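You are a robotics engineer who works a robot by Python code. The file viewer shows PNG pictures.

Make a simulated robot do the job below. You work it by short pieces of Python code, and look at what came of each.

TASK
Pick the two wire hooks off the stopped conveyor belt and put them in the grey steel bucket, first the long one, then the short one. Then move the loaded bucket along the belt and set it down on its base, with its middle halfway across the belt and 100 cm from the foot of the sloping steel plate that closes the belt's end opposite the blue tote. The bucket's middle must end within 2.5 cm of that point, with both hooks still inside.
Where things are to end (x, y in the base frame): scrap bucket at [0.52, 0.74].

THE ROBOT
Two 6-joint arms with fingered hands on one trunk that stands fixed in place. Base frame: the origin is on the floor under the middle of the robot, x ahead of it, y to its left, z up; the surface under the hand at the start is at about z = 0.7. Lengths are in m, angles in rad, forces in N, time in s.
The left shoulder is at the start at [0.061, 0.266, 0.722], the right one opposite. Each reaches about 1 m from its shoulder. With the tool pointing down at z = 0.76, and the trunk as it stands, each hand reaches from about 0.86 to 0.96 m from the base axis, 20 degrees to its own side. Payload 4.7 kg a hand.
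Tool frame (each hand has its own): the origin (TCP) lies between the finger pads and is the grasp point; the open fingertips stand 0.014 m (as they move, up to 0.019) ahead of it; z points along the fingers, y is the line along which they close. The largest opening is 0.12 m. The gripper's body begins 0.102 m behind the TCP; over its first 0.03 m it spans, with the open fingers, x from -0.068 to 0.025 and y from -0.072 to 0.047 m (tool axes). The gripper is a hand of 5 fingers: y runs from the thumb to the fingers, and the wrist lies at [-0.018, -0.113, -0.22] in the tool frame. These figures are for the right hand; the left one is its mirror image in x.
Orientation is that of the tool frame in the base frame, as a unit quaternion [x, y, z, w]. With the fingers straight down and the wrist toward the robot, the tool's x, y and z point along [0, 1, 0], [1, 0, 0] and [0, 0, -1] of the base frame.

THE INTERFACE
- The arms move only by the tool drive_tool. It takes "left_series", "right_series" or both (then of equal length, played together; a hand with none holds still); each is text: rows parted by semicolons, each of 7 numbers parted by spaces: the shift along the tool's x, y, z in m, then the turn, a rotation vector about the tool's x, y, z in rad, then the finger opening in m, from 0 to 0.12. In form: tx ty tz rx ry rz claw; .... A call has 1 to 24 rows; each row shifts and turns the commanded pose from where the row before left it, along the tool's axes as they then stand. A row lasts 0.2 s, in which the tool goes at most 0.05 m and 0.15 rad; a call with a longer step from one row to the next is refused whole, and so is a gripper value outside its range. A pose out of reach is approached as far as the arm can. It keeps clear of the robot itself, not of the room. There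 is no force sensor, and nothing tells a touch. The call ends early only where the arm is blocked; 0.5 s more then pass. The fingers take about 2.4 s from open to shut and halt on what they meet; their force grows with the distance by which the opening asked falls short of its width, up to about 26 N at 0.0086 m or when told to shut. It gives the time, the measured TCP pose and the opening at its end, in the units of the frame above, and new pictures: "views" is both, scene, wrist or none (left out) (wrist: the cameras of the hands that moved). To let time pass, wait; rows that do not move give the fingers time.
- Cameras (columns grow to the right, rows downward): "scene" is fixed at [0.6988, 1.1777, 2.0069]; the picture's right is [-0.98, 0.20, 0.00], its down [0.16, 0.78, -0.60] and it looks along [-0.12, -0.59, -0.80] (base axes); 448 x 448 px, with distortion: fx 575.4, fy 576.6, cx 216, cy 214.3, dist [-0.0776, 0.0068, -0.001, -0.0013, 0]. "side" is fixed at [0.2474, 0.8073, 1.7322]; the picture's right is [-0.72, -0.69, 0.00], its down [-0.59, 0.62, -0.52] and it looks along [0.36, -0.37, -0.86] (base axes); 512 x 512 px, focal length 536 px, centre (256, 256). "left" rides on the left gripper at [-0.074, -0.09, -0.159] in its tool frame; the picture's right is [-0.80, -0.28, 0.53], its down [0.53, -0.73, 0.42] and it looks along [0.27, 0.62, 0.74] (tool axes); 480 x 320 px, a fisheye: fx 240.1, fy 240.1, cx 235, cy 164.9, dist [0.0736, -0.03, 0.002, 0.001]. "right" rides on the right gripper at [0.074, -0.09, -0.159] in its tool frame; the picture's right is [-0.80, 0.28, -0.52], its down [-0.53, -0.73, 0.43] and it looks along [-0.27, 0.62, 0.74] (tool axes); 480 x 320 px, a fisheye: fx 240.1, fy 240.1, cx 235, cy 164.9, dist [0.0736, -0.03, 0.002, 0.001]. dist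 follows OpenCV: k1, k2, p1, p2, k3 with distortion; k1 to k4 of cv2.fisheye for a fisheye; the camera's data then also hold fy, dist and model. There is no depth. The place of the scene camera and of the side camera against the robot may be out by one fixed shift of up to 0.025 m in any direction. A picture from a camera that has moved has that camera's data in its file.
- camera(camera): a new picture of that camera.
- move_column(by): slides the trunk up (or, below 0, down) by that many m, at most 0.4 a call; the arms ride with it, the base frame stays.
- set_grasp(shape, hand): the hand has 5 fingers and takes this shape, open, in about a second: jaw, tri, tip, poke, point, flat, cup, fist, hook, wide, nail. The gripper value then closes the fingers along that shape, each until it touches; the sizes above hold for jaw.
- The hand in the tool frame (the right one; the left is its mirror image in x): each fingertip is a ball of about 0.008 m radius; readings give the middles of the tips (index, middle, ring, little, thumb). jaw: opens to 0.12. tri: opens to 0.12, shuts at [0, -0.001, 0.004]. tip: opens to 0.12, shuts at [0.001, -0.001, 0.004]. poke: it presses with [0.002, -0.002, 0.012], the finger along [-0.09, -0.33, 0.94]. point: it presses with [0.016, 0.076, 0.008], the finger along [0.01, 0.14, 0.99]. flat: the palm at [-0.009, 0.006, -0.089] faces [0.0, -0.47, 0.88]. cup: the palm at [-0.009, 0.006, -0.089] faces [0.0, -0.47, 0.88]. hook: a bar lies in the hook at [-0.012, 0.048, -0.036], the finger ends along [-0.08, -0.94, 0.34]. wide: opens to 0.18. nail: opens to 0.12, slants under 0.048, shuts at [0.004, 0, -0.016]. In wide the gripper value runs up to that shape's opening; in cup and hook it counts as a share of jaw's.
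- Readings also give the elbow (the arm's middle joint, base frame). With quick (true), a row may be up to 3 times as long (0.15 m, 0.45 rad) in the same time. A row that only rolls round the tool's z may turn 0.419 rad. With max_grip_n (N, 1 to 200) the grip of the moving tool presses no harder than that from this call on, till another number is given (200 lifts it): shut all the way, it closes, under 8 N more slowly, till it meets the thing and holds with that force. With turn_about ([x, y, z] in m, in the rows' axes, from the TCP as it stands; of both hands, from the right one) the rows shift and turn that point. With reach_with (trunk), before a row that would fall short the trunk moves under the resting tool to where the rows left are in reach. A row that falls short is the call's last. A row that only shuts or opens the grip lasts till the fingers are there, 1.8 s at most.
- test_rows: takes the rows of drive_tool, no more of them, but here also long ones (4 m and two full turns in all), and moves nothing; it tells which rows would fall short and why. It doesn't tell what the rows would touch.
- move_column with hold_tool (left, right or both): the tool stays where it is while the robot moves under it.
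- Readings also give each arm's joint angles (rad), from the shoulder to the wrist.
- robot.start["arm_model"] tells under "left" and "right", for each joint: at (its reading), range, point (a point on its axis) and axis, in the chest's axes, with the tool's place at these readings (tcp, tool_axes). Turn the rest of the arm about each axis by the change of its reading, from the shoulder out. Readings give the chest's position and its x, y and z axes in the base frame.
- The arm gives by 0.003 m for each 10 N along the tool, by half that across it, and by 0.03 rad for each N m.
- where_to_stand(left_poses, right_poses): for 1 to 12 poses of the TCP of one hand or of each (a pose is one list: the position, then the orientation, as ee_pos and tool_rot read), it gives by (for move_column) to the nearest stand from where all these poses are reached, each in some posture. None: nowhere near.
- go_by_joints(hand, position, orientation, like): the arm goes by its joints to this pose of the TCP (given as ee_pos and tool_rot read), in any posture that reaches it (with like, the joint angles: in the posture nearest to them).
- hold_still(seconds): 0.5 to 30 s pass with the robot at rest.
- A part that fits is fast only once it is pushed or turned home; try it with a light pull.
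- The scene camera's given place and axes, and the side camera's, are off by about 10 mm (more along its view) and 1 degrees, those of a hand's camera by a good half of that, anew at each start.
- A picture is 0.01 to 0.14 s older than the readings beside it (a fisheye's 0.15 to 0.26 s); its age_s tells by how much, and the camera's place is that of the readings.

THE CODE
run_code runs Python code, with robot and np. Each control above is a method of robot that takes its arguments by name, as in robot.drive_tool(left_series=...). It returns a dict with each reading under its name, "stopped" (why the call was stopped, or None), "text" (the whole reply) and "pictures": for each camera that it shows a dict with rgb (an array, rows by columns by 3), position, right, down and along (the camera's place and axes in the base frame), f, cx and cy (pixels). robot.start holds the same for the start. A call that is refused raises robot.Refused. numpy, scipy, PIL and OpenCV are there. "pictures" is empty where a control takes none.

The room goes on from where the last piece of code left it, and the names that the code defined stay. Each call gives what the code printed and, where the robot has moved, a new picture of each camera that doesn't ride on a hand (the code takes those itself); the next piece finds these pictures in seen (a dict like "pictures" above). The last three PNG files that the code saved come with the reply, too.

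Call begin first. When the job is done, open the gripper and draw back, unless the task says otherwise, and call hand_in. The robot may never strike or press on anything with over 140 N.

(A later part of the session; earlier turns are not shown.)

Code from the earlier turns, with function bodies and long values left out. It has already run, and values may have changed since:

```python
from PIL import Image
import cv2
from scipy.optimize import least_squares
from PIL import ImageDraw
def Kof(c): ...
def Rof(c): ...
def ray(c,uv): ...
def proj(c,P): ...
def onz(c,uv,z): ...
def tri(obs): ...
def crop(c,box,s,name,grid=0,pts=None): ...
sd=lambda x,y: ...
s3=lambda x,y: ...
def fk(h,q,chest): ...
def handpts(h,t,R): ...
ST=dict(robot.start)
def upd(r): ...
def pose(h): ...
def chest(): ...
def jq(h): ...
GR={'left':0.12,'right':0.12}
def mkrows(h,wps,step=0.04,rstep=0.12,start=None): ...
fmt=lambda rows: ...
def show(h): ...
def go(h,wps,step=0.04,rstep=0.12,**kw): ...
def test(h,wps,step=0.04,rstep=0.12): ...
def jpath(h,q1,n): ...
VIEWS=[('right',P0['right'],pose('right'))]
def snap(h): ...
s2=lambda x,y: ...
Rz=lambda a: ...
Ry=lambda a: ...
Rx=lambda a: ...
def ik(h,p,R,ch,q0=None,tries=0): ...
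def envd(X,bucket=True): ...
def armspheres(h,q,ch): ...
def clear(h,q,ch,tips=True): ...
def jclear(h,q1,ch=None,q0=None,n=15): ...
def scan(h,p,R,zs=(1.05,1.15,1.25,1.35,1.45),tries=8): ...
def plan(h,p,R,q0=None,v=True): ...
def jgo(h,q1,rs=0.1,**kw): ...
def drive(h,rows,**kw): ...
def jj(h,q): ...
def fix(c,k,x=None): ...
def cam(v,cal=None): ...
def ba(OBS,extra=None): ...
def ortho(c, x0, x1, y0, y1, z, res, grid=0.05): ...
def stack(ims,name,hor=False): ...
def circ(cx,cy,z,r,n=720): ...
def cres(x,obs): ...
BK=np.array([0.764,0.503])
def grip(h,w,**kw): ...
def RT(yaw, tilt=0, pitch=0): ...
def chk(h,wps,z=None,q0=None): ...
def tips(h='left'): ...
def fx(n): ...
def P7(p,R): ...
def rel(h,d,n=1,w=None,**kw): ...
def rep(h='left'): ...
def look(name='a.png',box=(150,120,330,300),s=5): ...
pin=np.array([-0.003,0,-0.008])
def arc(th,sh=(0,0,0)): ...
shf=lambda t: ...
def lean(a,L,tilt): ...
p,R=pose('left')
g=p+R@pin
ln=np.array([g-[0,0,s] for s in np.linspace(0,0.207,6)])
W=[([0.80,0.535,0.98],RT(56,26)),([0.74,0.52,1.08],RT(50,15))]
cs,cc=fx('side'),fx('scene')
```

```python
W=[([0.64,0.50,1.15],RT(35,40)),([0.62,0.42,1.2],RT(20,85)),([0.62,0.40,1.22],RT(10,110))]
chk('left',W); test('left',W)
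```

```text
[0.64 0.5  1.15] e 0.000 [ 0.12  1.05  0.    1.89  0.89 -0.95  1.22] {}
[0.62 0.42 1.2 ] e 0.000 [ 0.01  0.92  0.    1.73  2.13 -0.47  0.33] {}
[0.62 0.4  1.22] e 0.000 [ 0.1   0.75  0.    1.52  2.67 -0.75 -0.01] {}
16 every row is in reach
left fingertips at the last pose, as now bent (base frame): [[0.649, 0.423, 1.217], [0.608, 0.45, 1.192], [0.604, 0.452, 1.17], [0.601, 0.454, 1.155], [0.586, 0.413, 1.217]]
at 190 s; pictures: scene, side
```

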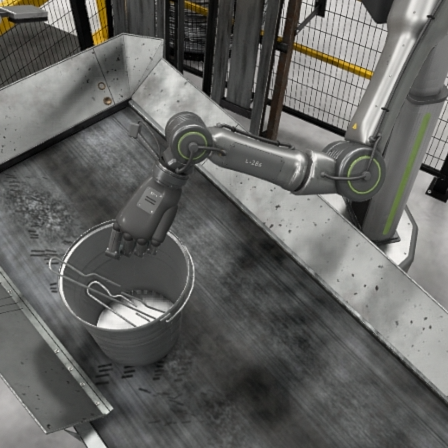

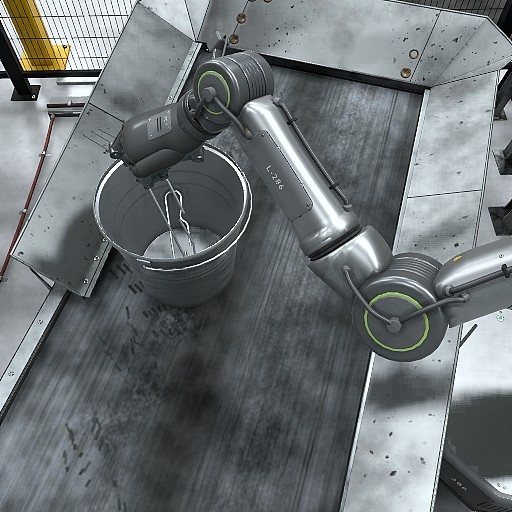

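```python
W=[([0.66,0.50,1.15],RT(30,40)),([0.64,0.42,1.2],RT(10,85)),([0.62,0.40,1.22],RT(0,118))]
chk('left',W); go('left',W,step=0.03,rstep=0.1)
upd(robot.set_grasp(shape='jaw',hand='left')); GR['left']=0.12
def toolortho(c,x=0.0,res=0.0003):
    p,R=pose('left'); ys=np.arange(-0.12,0.10,res); zs=np.arange(-0.2,0.04,res); Z,Y=np.meshgrid(zs,ys,indexing='ij')
    Pw=np.c_[np.full(Y.size,x),Y.ravel(),Z.ravel()]@R.T+p
    uv=proj(c,Pw).astype(np.float32).reshape(Y.shape+(2,))
    im=Image.fromarray(cv2.remap(c['rgb'],uv[...,0],uv[...,1],cv2.INTER_CUBIC)); d=ImageDraw.Draw(im)
    for z in np.arange(-0.2,0.04,0.02):
        d.text((2,(z+0.2)/res),'%.2f'%z,fill=(255,255,0))
        for y in np.arange(-0.12,0.1,0.02):
            u,v=(y+0.12)/res,(z+0.2)/res; d.line([u-3,v,u+3,v],fill=(255,0,0)); d.line([u,v-3,u,v+3],fill=(255,0,0))
    for y in np.arange(-0.12,0.1,0.02): d.text(((y+0.12)/res+2,12),'%.2f'%y,fill=(255,255,0))
    return im
ims=[]
for w in(0.07,0.004):
    grip('left',w,max_grip_n=200); upd(robot.hold_still(seconds=0.8)); print(ST['left_fingertips'])
    ims.append(toolortho(fx('scene')))
stack(ims,'a.png',True)
cs=fx('side'); u=proj(cs,pose('left')[0])[0].astype(int); crop(cs,(max(0,u[0]-120),max(0,u[1]-50),u[0]+80,u[1]+170),5,'b.png',20)
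```

```text
[0.66 0.5  1.15] e 0.000 [ 0.18  1.02  0.    1.78  1.01 -0.94  1.02] {}
[0.64 0.42 1.2 ] e 0.000 [ 0.15  0.89  0.    1.52  2.24 -0.76  0.19] {}
[0.62 0.4  1.22] e 0.000 [ 0.19  0.69  0.    1.33  2.72 -1.01  0.05] {}
MSG ["left joints allow a turn about the tool's z of: [0.175, -1.745]"]
t 195.2 left [0.6211, 0.4024, 1.2212] [-0.363, -0.365, 0.607, -0.605] w 0.0461 q [0.19, 0.7, 0.0, 1.337, 2.723, -1.009, 0.054] chestz 1.4424 stopped None
grip 0.07 -> 0.0702 [[-0.0069, 0.0441, 0.0048], [0.0127, 0.0437, 0.004], [0.0321, 0.0442, -0.0006], [0.051, 0.0464, -0.0155], [0.0001, -0.0445, 0.0042]] None
[[-0.0069, 0.0441, 0.0048], [0.0127, 0.0437, 0.004], [0.0321, 0.0442, -0.0006], [0.051, 0.0464, -0.0155], [0.0001, -0.0445, 0.0042]]
grip 0.004 -> 0.0031 [[-0.007, 0.0113, 0.005], [0.0128, 0.0109, 0.0052], [0.0319, 0.0109, 0.0008], [0.051, 0.0142, -0.0146], [-0.0003, -0.0128, 0.0036]] None
[[-0.0073, 0.0103, 0.0041], [0.0128, 0.0109, 0.0052], [0.0319, 0.0109, 0.0008], [0.051, 0.0142, -0.0146], [-0.0003, -0.0128, 0.0036]]
at 202 s; pictures: scene, side, a.png, b.png
```

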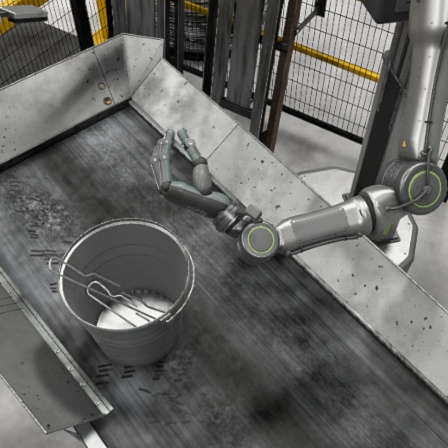

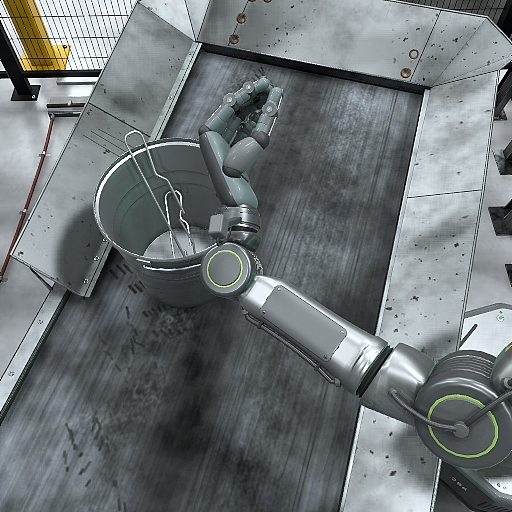

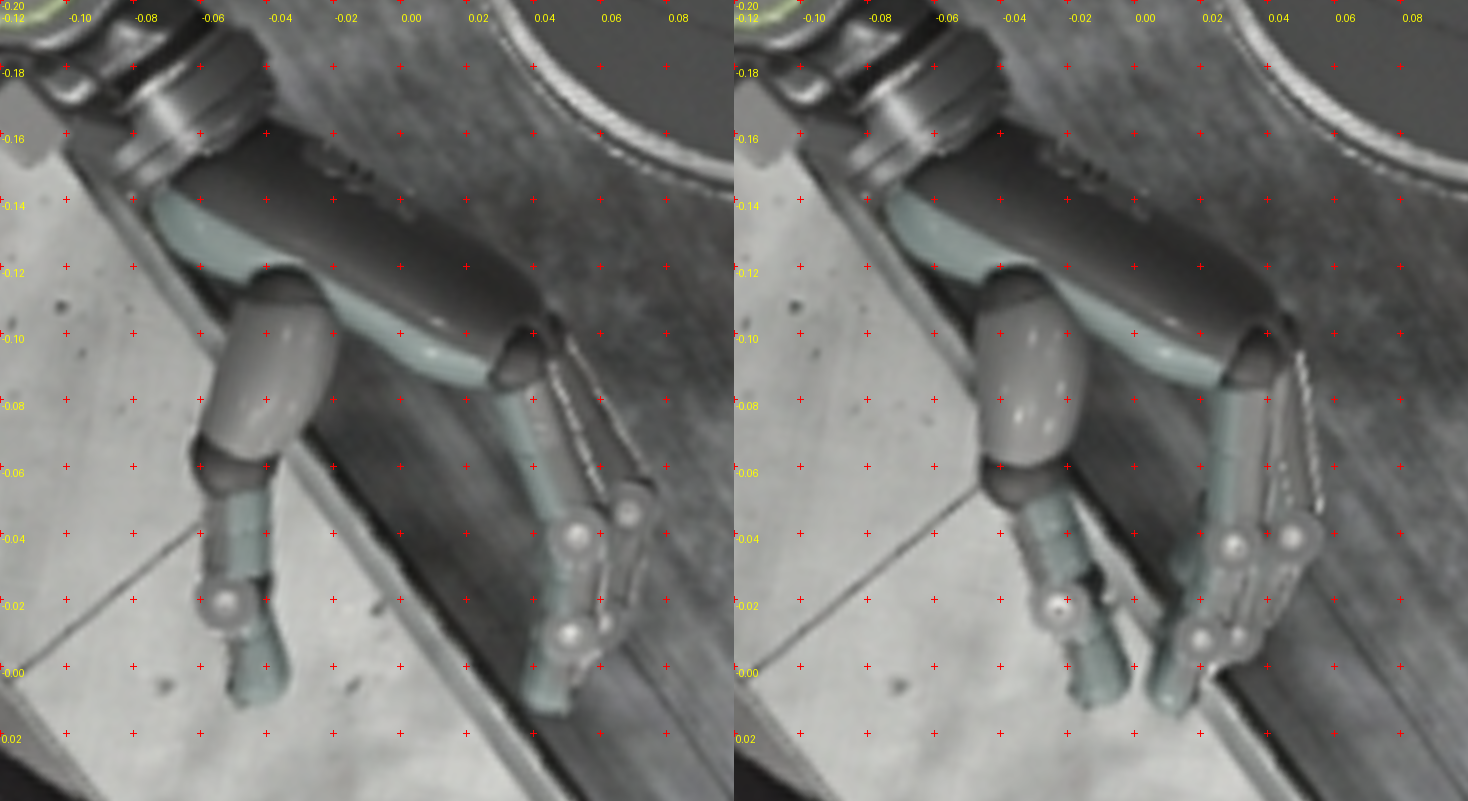

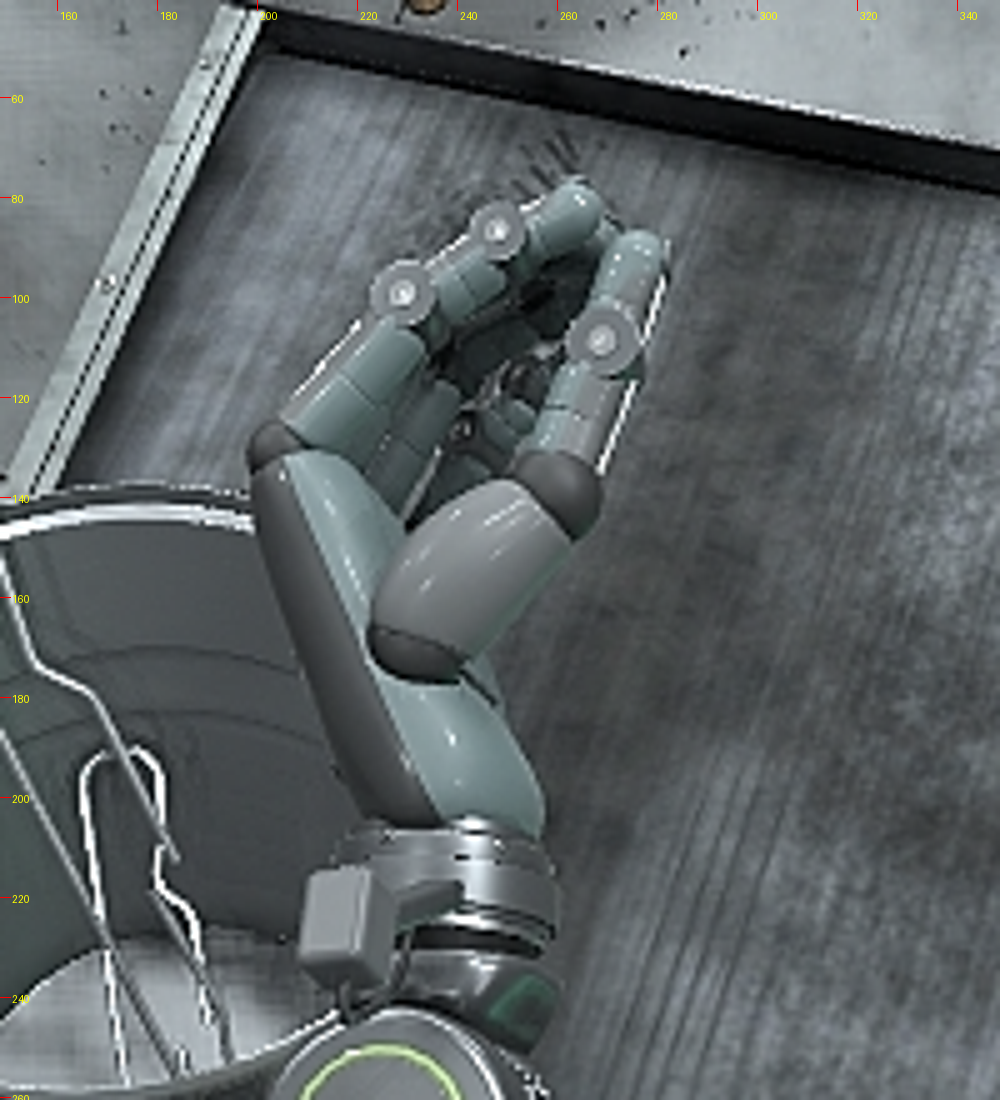

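```python
GOAL=np.array([0.52,0.74])
def wallr(z): return 0.101+(z-0.70)*(0.031/0.25)
def gB(cen,az,z,pitch=-13,dr=0):
    e=np.array([np.cos(np.radians(az)),np.sin(np.radians(az))]); return np.r_[cen+(wallr(0.878)+dr)*e,z],RT(az,0,pitch)
def gA(cen,az,z,pitch=19,dr=0):
    e=np.array([np.cos(np.radians(az)),np.sin(np.radians(az))]); return np.r_[cen+(wallr(0.878)+dr)*e,z],RT(az-180,0,pitch)
qs=np.array([0.5,0.65,0,1.5,0.25,-1.5,1.0])
for az in(45,65,85):
  for z in(1.30,1.44):
    print('B',az,z); chk('left',[gB(BK,az,1.0),gB(BK,az,0.878),gB(GOAL,az,0.91),gB(GOAL,az,0.878),gB(GOAL,az,1.0)],z,qs)
for az in(190,215):
    print('A',az); chk('left',[gA(BK,az,1.0),gA(BK,az,0.878),gA(GOAL,az,0.91),gA(GOAL,az,0.878),gA(GOAL,az,1.0)],1.44,qs)
```

```text
B 45 1.3
[0.851 0.59  1.   ] e 0.008 [ 1.27  0.65  0.    0.17  0.2  -1.16  0.46] {'bucket': 0.081}
[0.851 0.59  0.878] e 0.026 [ 1.12  0.59  0.    0.17  0.21 -0.98  0.51] {'bucket': -0.034}
[0.607 0.827 0.91 ] e 0.026 [ 0.97  1.    0.    0.03  0.66 -1.01 -0.08] {}
[0.607 0.827 0.878] e 0.020 [ 0.92  0.97  0.    0.03  0.69 -0.95 -0.07] {}
[0.607 0.827 1.   ] e 0.037 [ 1.1   1.07  0.    0.03  0.57 -1.15 -0.08] {}
B 45 1.44
[0.851 0.59  1.   ] e 0.030 [ 1.09  0.58  0.    0.17  0.21 -0.95  0.52] {'bucket': 0.087}
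[0.851 0.59  0.878] e 0.066 [ 0.96  0.51  0.    0.17  0.19 -0.75  0.59] {'bucket': -0.01}
[0.607 0.827 0.91 ] e 0.008 [ 0.72  0.88  0.    0.17  0.74 -0.81  0.01] {}
[0.607 0.827 0.878] e 0.019 [ 0.69  0.85  0.    0.17  0.74 -0.75  0.02] {}
[0.607 0.827 1.   ] e 0.000 [ 0.58  0.98  0.    0.64  0.73 -1.12  0.24] {}
B 65 1.3
[0.816  0.6145 1.    ] e 0.000 [ 1.15  0.67  0.    0.42  0.13 -1.4   0.82] {'bucket': 0.082}
[0.816  0.6145 0.878 ] e 0.013 [ 1.11  0.61  0.    0.17  0.11 -1.08  0.86] {'bucket': -0.023}
[0.572  0.8515 0.91  ] e 0.032 [ 0.95  1.02  0.    0.03  0.53 -1.03  0.3 ] {}
[0.572  0.8515 0.878 ] e 0.026 [ 0.9   0.99  0.    0.03  0.55 -0.98  0.31] {}
[0.572  0.8515 1.    ] e 0.043 [ 1.08  1.09  0.    0.03  0.45 -1.18  0.28] {}
B 65 1.44
[0.816  0.6145 1.    ] e 0.017 [ 1.08  0.6   0.    0.17  0.11 -1.06  0.88] {'bucket': 0.084}
[0.816  0.6145 0.878 ] e 0.053 [ 0.94  0.53  0.    0.17  0.08 -0.86  0.96] {'bucket': -0.024}
[0.572  0.8515 0.91  ] e 0.001 [ 0.7   0.9   0.    0.17  0.59 -0.84  0.42] {}
[0.572  0.8515 0.878 ] e 0.013 [ 0.67  0.87  0.    0.17  0.59 -0.78  0.44] {}
[0.572  0.8515 1.    ] e 0.000 [ 0.5   1.01  0.    0.72  0.64 -1.2   0.63] {}
B 85 1.3
[0.7747 0.6256 1.    ] e 0.000 [ 1.01  0.69  0.    0.7   0.11 -1.67  1.17] {'bucket': 0.082}
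[0.7747 0.6256 0.878 ] e 0.000 [ 1.01  0.62  0.    0.37  0.06 -1.34  1.21] {'bucket': -0.016}
[0.5307 0.8626 0.91  ] e 0.000 [ 0.4   1.11  0.    0.94  0.64 -1.43  1.05] {}
[0.5307 0.8626 0.878 ] e 0.000 [ 0.4   1.07  0.    0.88  0.61 -1.37  1.04] {}
[0.5307 0.8626 1.    ] e 0.000 [ 0.43  1.22  0.    1.03  0.72 -1.57  1.07] {}
B 85 1.44
[0.7747 0.6256 1.    ] e 0.001 [ 1.08  0.6   0.    0.17  0.04 -1.2   1.21] {'bucket': 0.082}
[0.7747 0.6256 0.878 ] e 0.036 [ 0.93  0.54  0.    0.17  0.03 -1.    1.3 ] {'bucket': -0.021}
[0.5307 0.8626 0.91  ] e 0.008 [ 0.75  0.91  0.    0.03  0.47 -0.86  0.75] {}
[0.5307 0.8626 0.878 ] e 0.002 [ 0.64  0.88  0.    0.17  0.47 -0.88  0.83] {}
[0.5307 0.8626 1.    ] e 0.000 [ 0.41  1.04  0.    0.84  0.59 -1.33  1.03] {}
A 190
[0.6428 0.4816 1.    ] e 0.000 [ 0.1   0.61  0.    1.84  0.28 -0.97  0.42] {'bucket': 0.087}
[0.6428 0.4816 0.878 ] e 0.000 [ 0.07  0.46  0.    1.55  0.21 -0.67  0.3 ] {'bucket': -0.035}
[0.3988 0.7186 0.91  ] e 0.000 [-0.47  1.03  0.    1.54  1.11 -0.13 -0.03] {}
[0.3988 0.7186 0.878 ] e 0.000 [-0.43  0.95  0.    1.45  1.45 -0.14 -0.46] {}
[0.3988 0.7186 1.    ] e 0.000 [-0.63  1.29  0.    1.74  0.05 -0.14  1.29] {}
A 215
[0.6632 0.4324 1.    ] e 0.000 [ 0.23  0.28  0.    1.84 -0.32 -1.29  0.69] {'bucket': 0.087}
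[0.6632 0.4324 0.878 ] e 0.000 [ 0.17  0.21  0.    1.55 -0.45 -0.96  0.83] {'bucket': -0.035}
[0.4192 0.6694 0.91  ] e 0.000 [-0.41  0.84  0.    1.82 -0.1  -0.72  1.19] {}
[0.4192 0.6694 0.878 ] e 0.000 [-0.38  0.77  0.    1.74 -0.14 -0.66  1.16] {}
[0.4192 0.6694 1.    ] e 0.000 [-0.47  1.08  0.    2.03  0.   -0.88  1.35] {}
at 202 s; pictures: none, as the robot has not moved
```

```python
grip('left',0.07)
def gA2(cen,az,z,r,pitch=19,xo=0.018):
    R=RT(az-180,0,pitch); e=np.array([np.cos(np.radians(az)),np.sin(np.radians(az))])
    return np.r_[cen+r*e,z]-R[:,0]*xo,R
AZ=212
W=[([0.64,0.42,1.2],RT(10,85)),([0.65,0.48,1.15],RT(25,40,5)),gA2(BK,AZ,1.03,0.139)]
chk('left',W+[gA2(BK,AZ,0.88,0.123),gA2(GOAL,AZ,0.91,0.123),gA2(GOAL,AZ,0.88,0.123),gA2(GOAL,AZ,1.0,0.14)]); test('left',W)
go('left',W,step=0.03,rstep=0.1); upd(robot.hold_still(seconds=0.6)); rep()
snap('left'); iL=len(VIEWS)-1
crop(cam(iL),(0,0,480,320),3,'a.png',50,proj(cam(iL),circ(BK[0],BK[1],0.953,0.135,73)))
```

```text
grip 0.07 -> 0.0677 [[-0.0078, 0.0431, 0.0051], [0.0123, 0.0435, 0.0055], [0.0328, 0.0436, 0.0012], [0.0509, 0.0459, -0.0154], [-0.0004, -0.0439, 0.0038]] None
[0.64 0.42 1.2 ] e 0.000 [ 0.15  0.89  0.    1.52  2.23 -0.76  0.19] {}
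[0.65 0.48 1.15] e 0.000 [ 0.14  1.01  0.    1.83  1.02 -0.86  0.94] {}
[0.6557 0.4141 1.03  ] e 0.000 [ 0.23  0.28  0.    1.94 -0.28 -1.36  0.63] {}
[0.6692 0.4226 0.88  ] e 0.000 [ 0.17  0.21  0.    1.55 -0.42 -0.93  0.78] {'bucket': -0.033}
[0.4252 0.6596 0.91  ] e 0.000 [-0.41  0.83  0.    1.82 -0.08 -0.68  1.14] {}
[0.4252 0.6596 0.88  ] e 0.000 [-0.38  0.77  0.    1.74 -0.11 -0.62  1.11] {}
[0.4108 0.6505 1.    ] e 0.000 [-0.51  1.07  0.    2.06 -0.02 -0.84  1.34] {}
21 every row is in reach
left fingertips at the last pose, as now bent (base frame): [[0.695, 0.429, 1.039], [0.684, 0.446, 1.039], [0.673, 0.463, 1.043], [0.661, 0.477, 1.059], [0.621, 0.392, 1.011]]
MSG ["left joints allow a turn about the tool's z of: [2.618, -1.222]"]
t 209.6 left [0.656, 0.4127, 1.0308] [0.48, 0.861, 0.145, 0.08] w 0.0678 q [0.227, 0.283, 0.0, 1.953, -0.274, -1.365, 0.625] chestz 1.4424 stopped None
[0.6561, 0.4122, 1.0307] [0.48, 0.861, 0.144, 0.081] 0.0678 [[-0.0078, 0.0431, 0.0051], [-0.0004, -0.0439, 0.0038]] tipz [1.0399 1.0128]
at 210 s; pictures: scene, side, a.png
```

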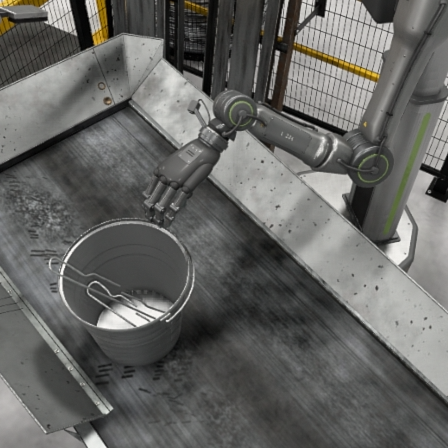

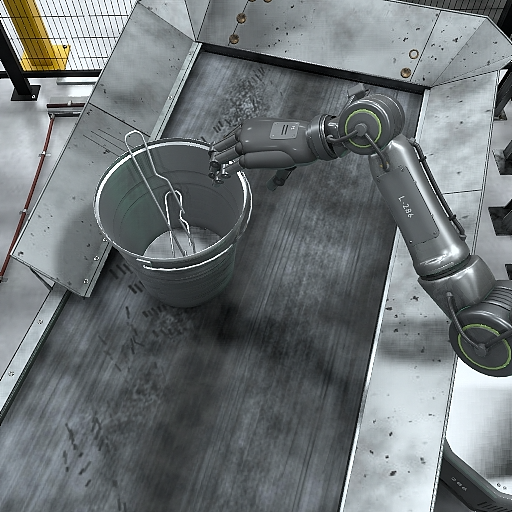

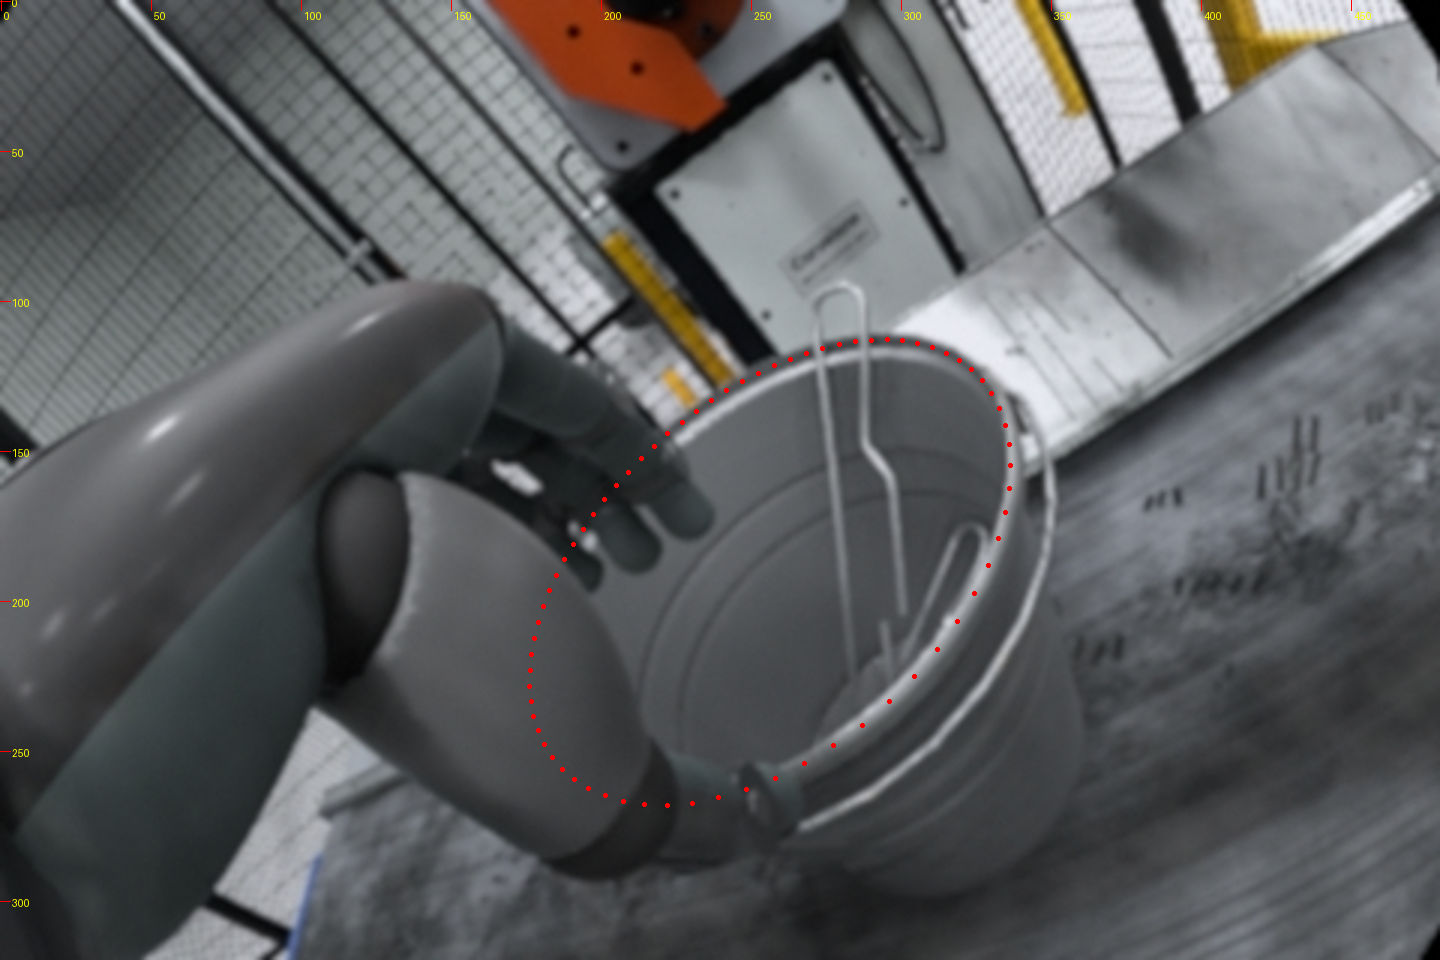

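```python
def cp(box,s,L): return [(box[0]+x/s-.5,box[1]+y/s-.5) for x,y in L]
outer=[('S',cp((85,130),7,[(650,49),(400,108),(150,315),(57,520),(900,105)])),('C',cp((50,205),8,[(640,101),(400,148),(200,282),(900,160)])),(3,cp((70,25),8,[(480,90),(700,110),(250,140),(900,195)])),(iL,cp((0,0),3,[(890,334),(760,365),(970,355)])),(8,cp((0,0),3,[(1020,155),(870,190),(706,420)]))]
inner=[('S',cp((85,130),7,[(560,895),(900,790),(300,843)])),('C',cp((50,205),8,[(550,992),(800,935),(350,962)])),(3,cp((70,25),8,[(760,606),(500,563),(300,490)])),(iL,cp((0,0),3,[(975,570),(880,697),(800,755)])),(8,cp((0,0),3,[(900,550),(1060,500)]))]
def raycirc(c,U,x):
    Cc=circ(*x[:4],1500)-c['position']; out=[]
    for d,u in zip(ray(c,U),U):
        t=Cc@d; dist=np.linalg.norm(Cc-t[:,None]*d,axis=1); i=dist.argmin()
        rr=np.linalg.norm(onz(c,[u],x[2])[0,:2]-x[:2]); out.append(dist[i]*np.sign(rr-x[3]))
    return np.array(out)
def tres(x): return np.concatenate([raycirc(cam(v),U,x)-x[4] for v,U in outer]+[raycirc(cam(v),U,x)+x[4] for v,U in inner])*1000
o=least_squares(tres,[.764,.503,.953,.135,.006],diff_step=1e-3,loss='soft_l1'); print(o.x,o.fun.round(1)); TOR=o.x
# handle: cut rays of two cameras
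A=[s3(*u) for u in[(870,795),(935,745),(1010,645)]]
Sb=cp((85,130),7,[(590,977),(750,955),(900,895),(1000,830),(1060,775),(1130,655),(1165,520)])
from scipy.interpolate import interp1d
Sd=interp1d(np.arange(7),np.array(Sb),axis=0)(np.linspace(0,6,200))
for a in A:
    L=[tri([(cam(iL),a),(cam('S'),s)]) for s in Sd]; i=np.argmin([np.abs(l[1][0]).sum()+np.abs(l[1][1]).sum() for l in L]); Pq=L[i][0]
    print(Pq,'r',np.linalg.norm(Pq[:2]-TOR[:2]),'az',np.degrees(np.arctan2(*(Pq[:2]-TOR[:2])[::-1])))
```

```text
[0.7653 0.5022 0.9572 0.1357 0.0012] [ 0.3 -3.2 -5.9  1.4  0.3  0.8  0.9  0.4  1.5 -0.6  2.6 -0.7  1.9 -2.6 -1.7  0.  -2.7  1.  -2.6 -0.6 -1.9  0.1  0.7  0.6  1.  -0.8 -1.9  0.9 -0.9  0.2  0.4
 -0.   0.2]
[0.6987 0.4947 0.7891] r 0.06704979745365576 az -173.56831979609456
[0.7733 0.5113 0.6889] r 0.012123154432722504 az 48.52779614897171
[0.8768 0.5015 0.5921] r 0.11146226618701442 az -0.3589064207044728
at 210 s; pictures: none, as the robot has not moved
```

```python
for z in(0.91,0.92,0.93,0.94):
    print(z,np.linalg.norm(onz(cam(iL),A,z)[:,:2]-BK,axis=1),np.linalg.norm(onz(cam('S'),Sb,z)[:,:2]-BK,axis=1))
BK=np.array([0.7645,0.5025])
W=[gA2(BK,AZ,0.97,0.14),gA2(BK,AZ,0.92,0.132)]
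go('left',W,step=0.015); upd(robot.hold_still(seconds=0.5)); rep()
c=fx('left'); crop(c,(80,20,440,320),3,'a.png',50,proj(c,circ(BK[0],BK[1],0.953,0.135,73)))
cs,cc=fx('side'),fx('scene')
crop(cs,(120,100,340,300),5,'b.png',20)
```

```text
0.91 [0.132  0.1316 0.1318] [0.1282 0.1285 0.1302 0.1333 0.1361 0.1389 0.145 ]
0.92 [0.1382 0.1381 0.1376] [0.1338 0.1344 0.1355 0.1378 0.1398 0.1408 0.1446]
0.93 [0.1444 0.1446 0.1434] [0.1395 0.1402 0.1409 0.1424 0.1437 0.1431 0.1447]
0.94 [0.1508 0.1511 0.1494] [0.1452 0.146  0.1463 0.1472 0.1478 0.1456 0.1451]
MSG ["left joints allow a turn about the tool's z of: [3.491, -1.92]"]
t 212.5 left [0.6599, 0.4176, 0.917] [0.477, 0.863, 0.144, 0.08] w 0.0678 q [0.159, 0.216, 0.0, 1.689, -0.377, -1.051, 0.723] chestz 1.4424 stopped None
[0.6597, 0.4174, 0.917] [0.477, 0.863, 0.144, 0.08] 0.0678 [[-0.0078, 0.0431, 0.0051], [-0.0004, -0.0439, 0.0038]] tipz [0.9262 0.8991]
at 213 s; pictures: scene, side, a.png, b.png
```

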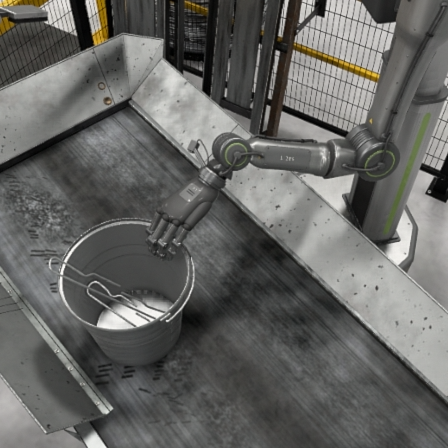

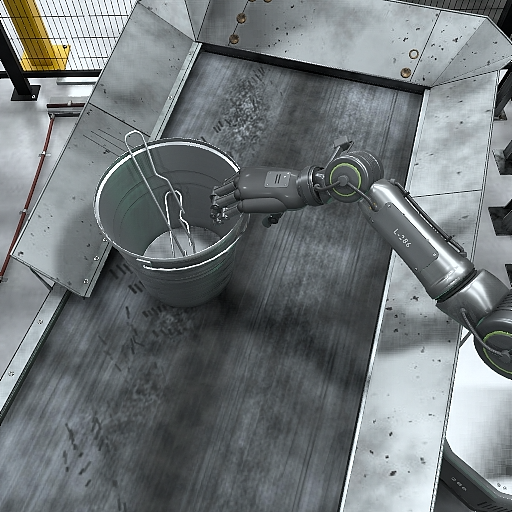

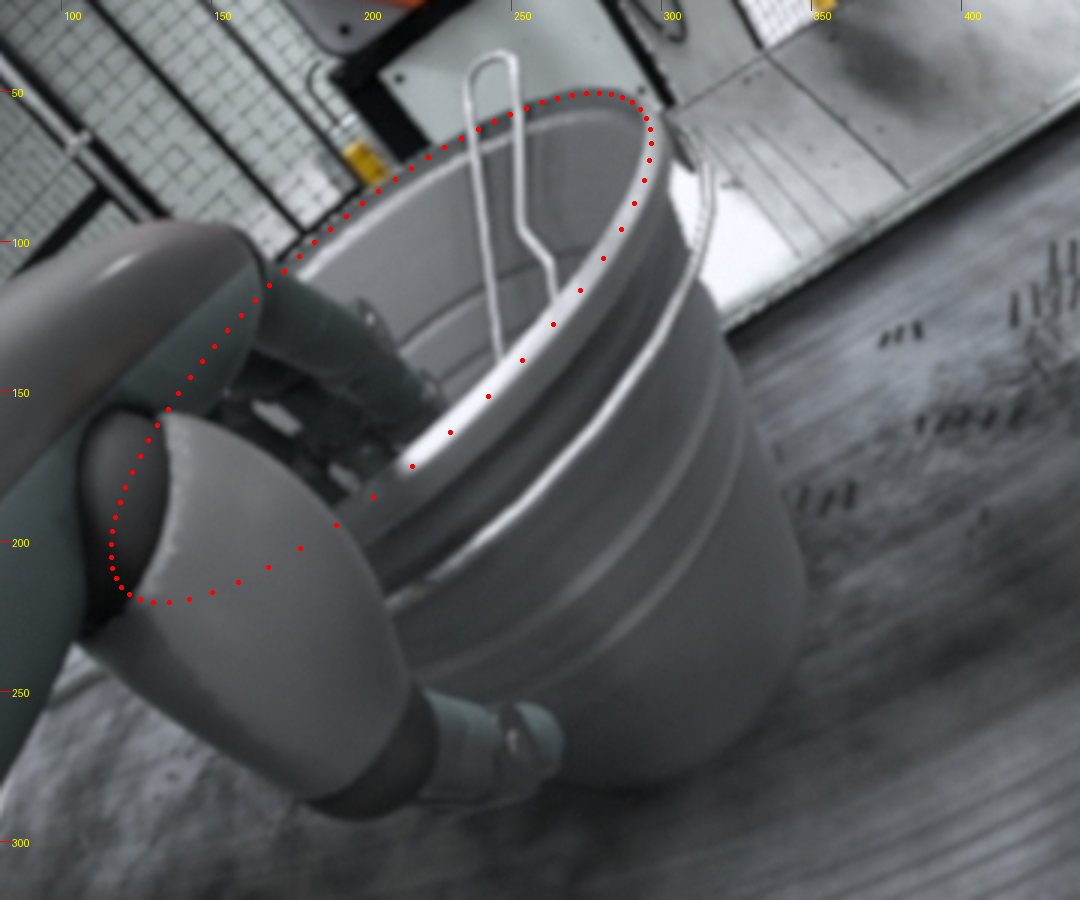

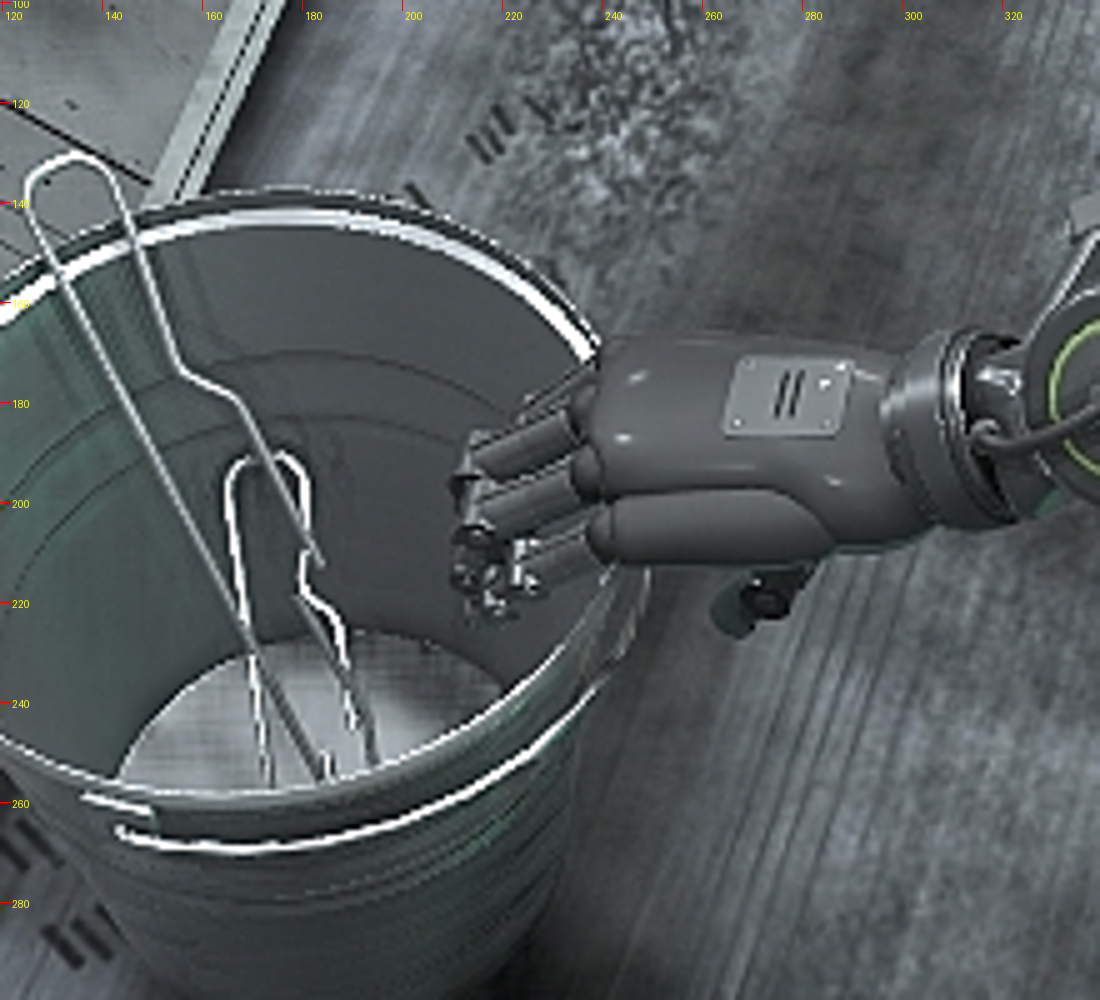

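```python
go('left',[gA2(BK,AZ,0.88,0.1225)],step=0.01); upd(robot.hold_still(seconds=0.5)); rep(); print(gA2(BK,AZ,0.88,0.1225)[0])
grip('left',0.025,max_grip_n=200); upd(robot.hold_still(seconds=0.5)); rep()
c=fx('left'); crop(c,(80,0,440,320),3,'a.png',50,proj(c,circ(BK[0],BK[1],0.953,0.135,73)))
grip('left',0.0); upd(robot.hold_still(seconds=1.0)); rep(); print(ST['left_fingertips'])
c=fx('left'); crop(c,(80,0,440,320),3,'b.png',50,proj(c,circ(BK[0],BK[1],0.953,0.135,73)))
cs,cc=fx('side'),fx('scene')
crop(cs,(80,100,340,320),4,'c.png',20,proj(cs,circ(BK[0],BK[1],0.953,0.135,73)))
```

```text
MSG ["left joints allow a turn about the tool's z of: [3.491, -2.269]"]
t 214.9 left [0.6708, 0.423, 0.8826] [0.477, 0.863, 0.144, 0.08] w 0.0678 q [0.171, 0.211, 0.0, 1.56, -0.412, -0.942, 0.777] chestz 1.4414 stopped None
[0.671, 0.4231, 0.8827] [0.477, 0.863, 0.144, 0.08] 0.0678 [[-0.0078, 0.0431, 0.0051], [-0.0004, -0.0439, 0.0038]] tipz [0.8919 0.8648]
[0.6702 0.4223 0.88  ]
grip 0.025 -> 0.0202 [[-0.0076, 0.0155, 0.0038], [0.0125, 0.0176, 0.0042], [0.032, 0.0133, 0.0009], [0.0513, 0.0269, -0.0156], [-0.0009, -0.0133, 0.0022]] None
[0.6702, 0.4234, 0.8814] [0.479, 0.863, 0.142, 0.079] 0.0225 [[-0.007, 0.02, 0.0043], [0.0, -0.0218, 0.0043]] tipz [0.8837 0.8703]
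grip 0.0 -> 0.0006 [[-0.0091, 0.0083, 0.0049], [0.0136, 0.008, 0.0041], [0.0313, 0.0075, 0.0001], [0.0499, 0.0207, -0.0147], [-0.0009, -0.0099, 0.0031]] None
[0.67, 0.4231, 0.8807] [0.484, 0.861, 0.14, 0.074] 0.0 [[-0.0052, 0.0081, 0.0044], [-0.0006, -0.0097, 0.0033]] tipz [0.879  0.8745]
[[-0.0052, 0.0081, 0.0044], [0.0132, 0.0069, 0.0041], [0.0313, 0.0075, 0.0001], [0.0522, 0.0191, -0.014], [-0.0006, -0.0097, 0.0033]]
at 220 s; pictures: scene, side, a.png, b.png, c.png
```

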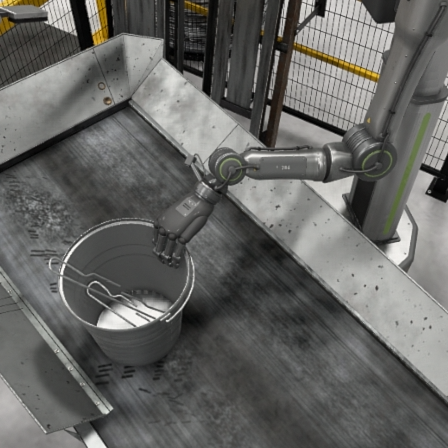

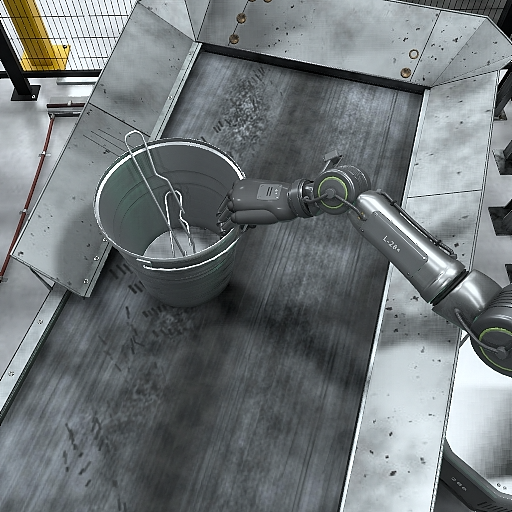

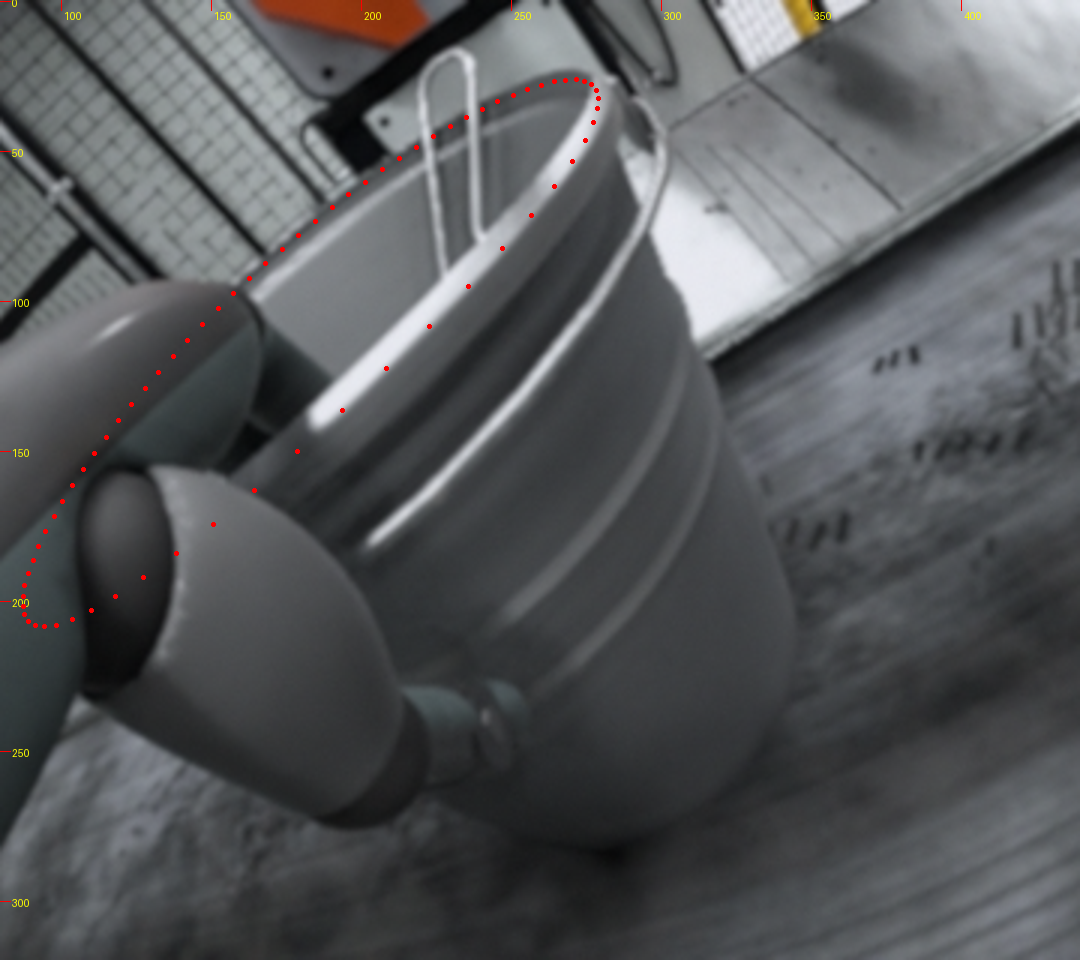

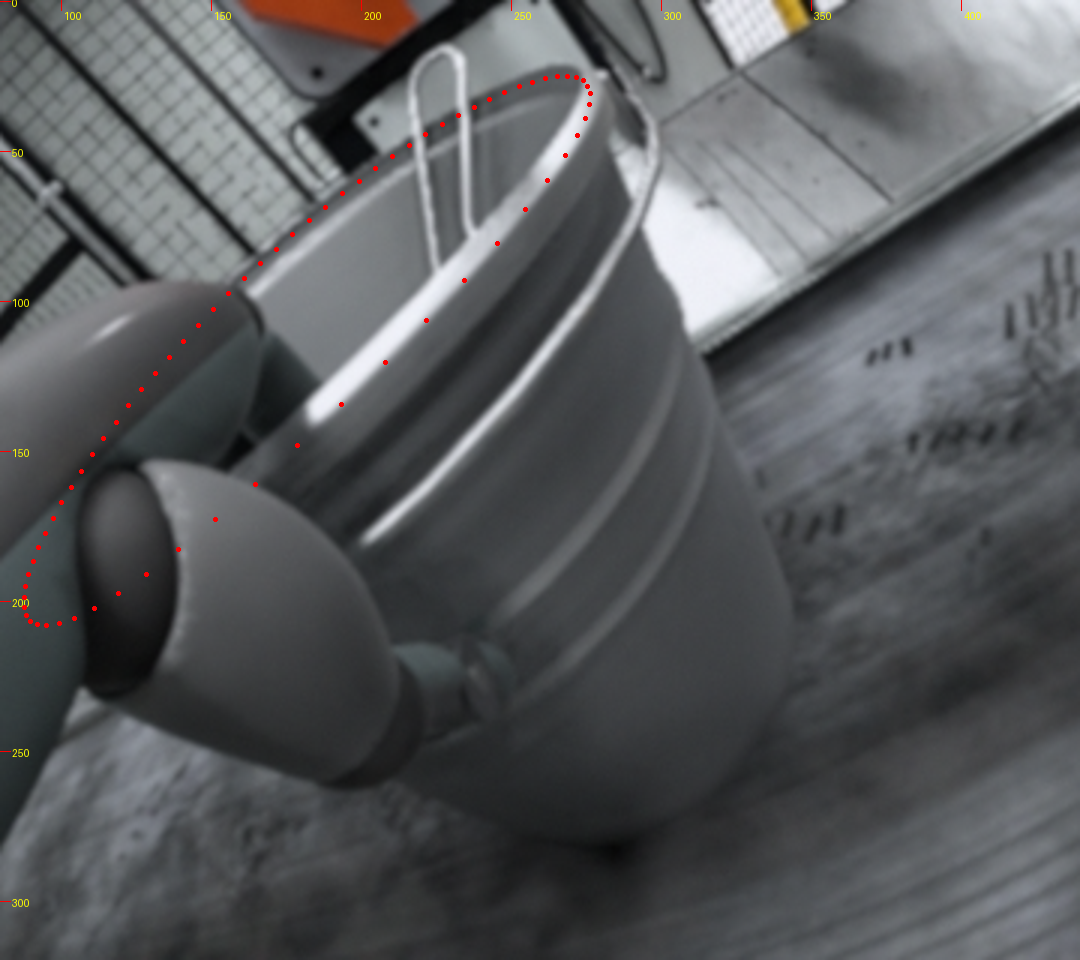

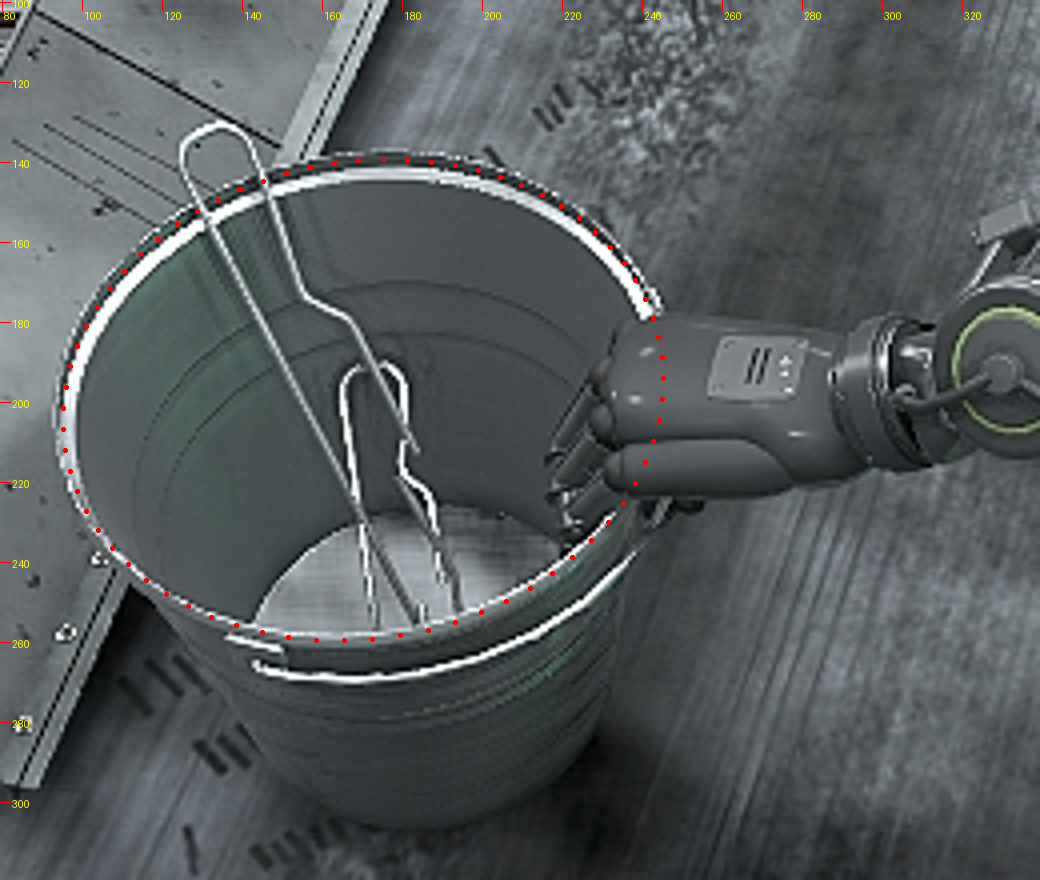

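```python
pG,RG=pose('left')
def bucketpts(): return np.r_[circ(BK[0],BK[1],0.953,0.135,49),circ(BK[0],BK[1],0.70,0.101,37)]
BL=(bucketpts()-pG)@RG
def viewb(n1='b.png',n2='c.png'):
    global cs,cc
    p,R=pose('left'); X=BL@R.T+p; cs,cc=fx('side'),fx('scene')
    for c,n,s in((cs,n1,4),(cc,n2,5)):
        U=proj(c,X); lo=np.maximum(U.min(0)-25,0).astype(int); hi=np.minimum(U.max(0)+25,c['rgb'].shape[0]).astype(int)
        crop(c,(lo[0],lo[1],hi[0],hi[1]),s,n,20,U); print(n,'box',lo,hi,'scale',s)
    print('rigid base centre',X[49:-1].mean(0),'low',X[49:,2].min(),'axis',R@RG.T@[0,0,1.])
rel('left',[0,0,0.02],5); upd(robot.hold_still(seconds=0.8)); rep(); print(ST['left_fingertips'])
c=fx('left'); p,R=pose('left'); crop(c,(80,0,440,320),3,'a.png',50,proj(c,BL@R.T+p))
viewb()
```

```text
[0.6708, 0.4235, 0.8998] [0.48, 0.864, 0.133, 0.075] 0.0 [[-0.0039, 0.0065, 0.0041], [-0.001, -0.0111, 0.0022]] tipz [0.8979 0.8944]
[[-0.0039, 0.0065, 0.0041], [0.012, 0.0054, 0.0039], [0.0324, 0.0058, -0.0003], [0.0515, 0.0151, -0.0147], [-0.001, -0.0111, 0.0022]]
b.png box [ 66 108] [269 327] scale 4
c.png box [ 32 189] [213 386] scale 5
rigid base centre [0.7638 0.5011 0.7176] low 0.716032952482099 axis [0.0043 0.0145 0.9999]
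at 223 s; pictures: scene, side, a.png, b.png, c.png
```

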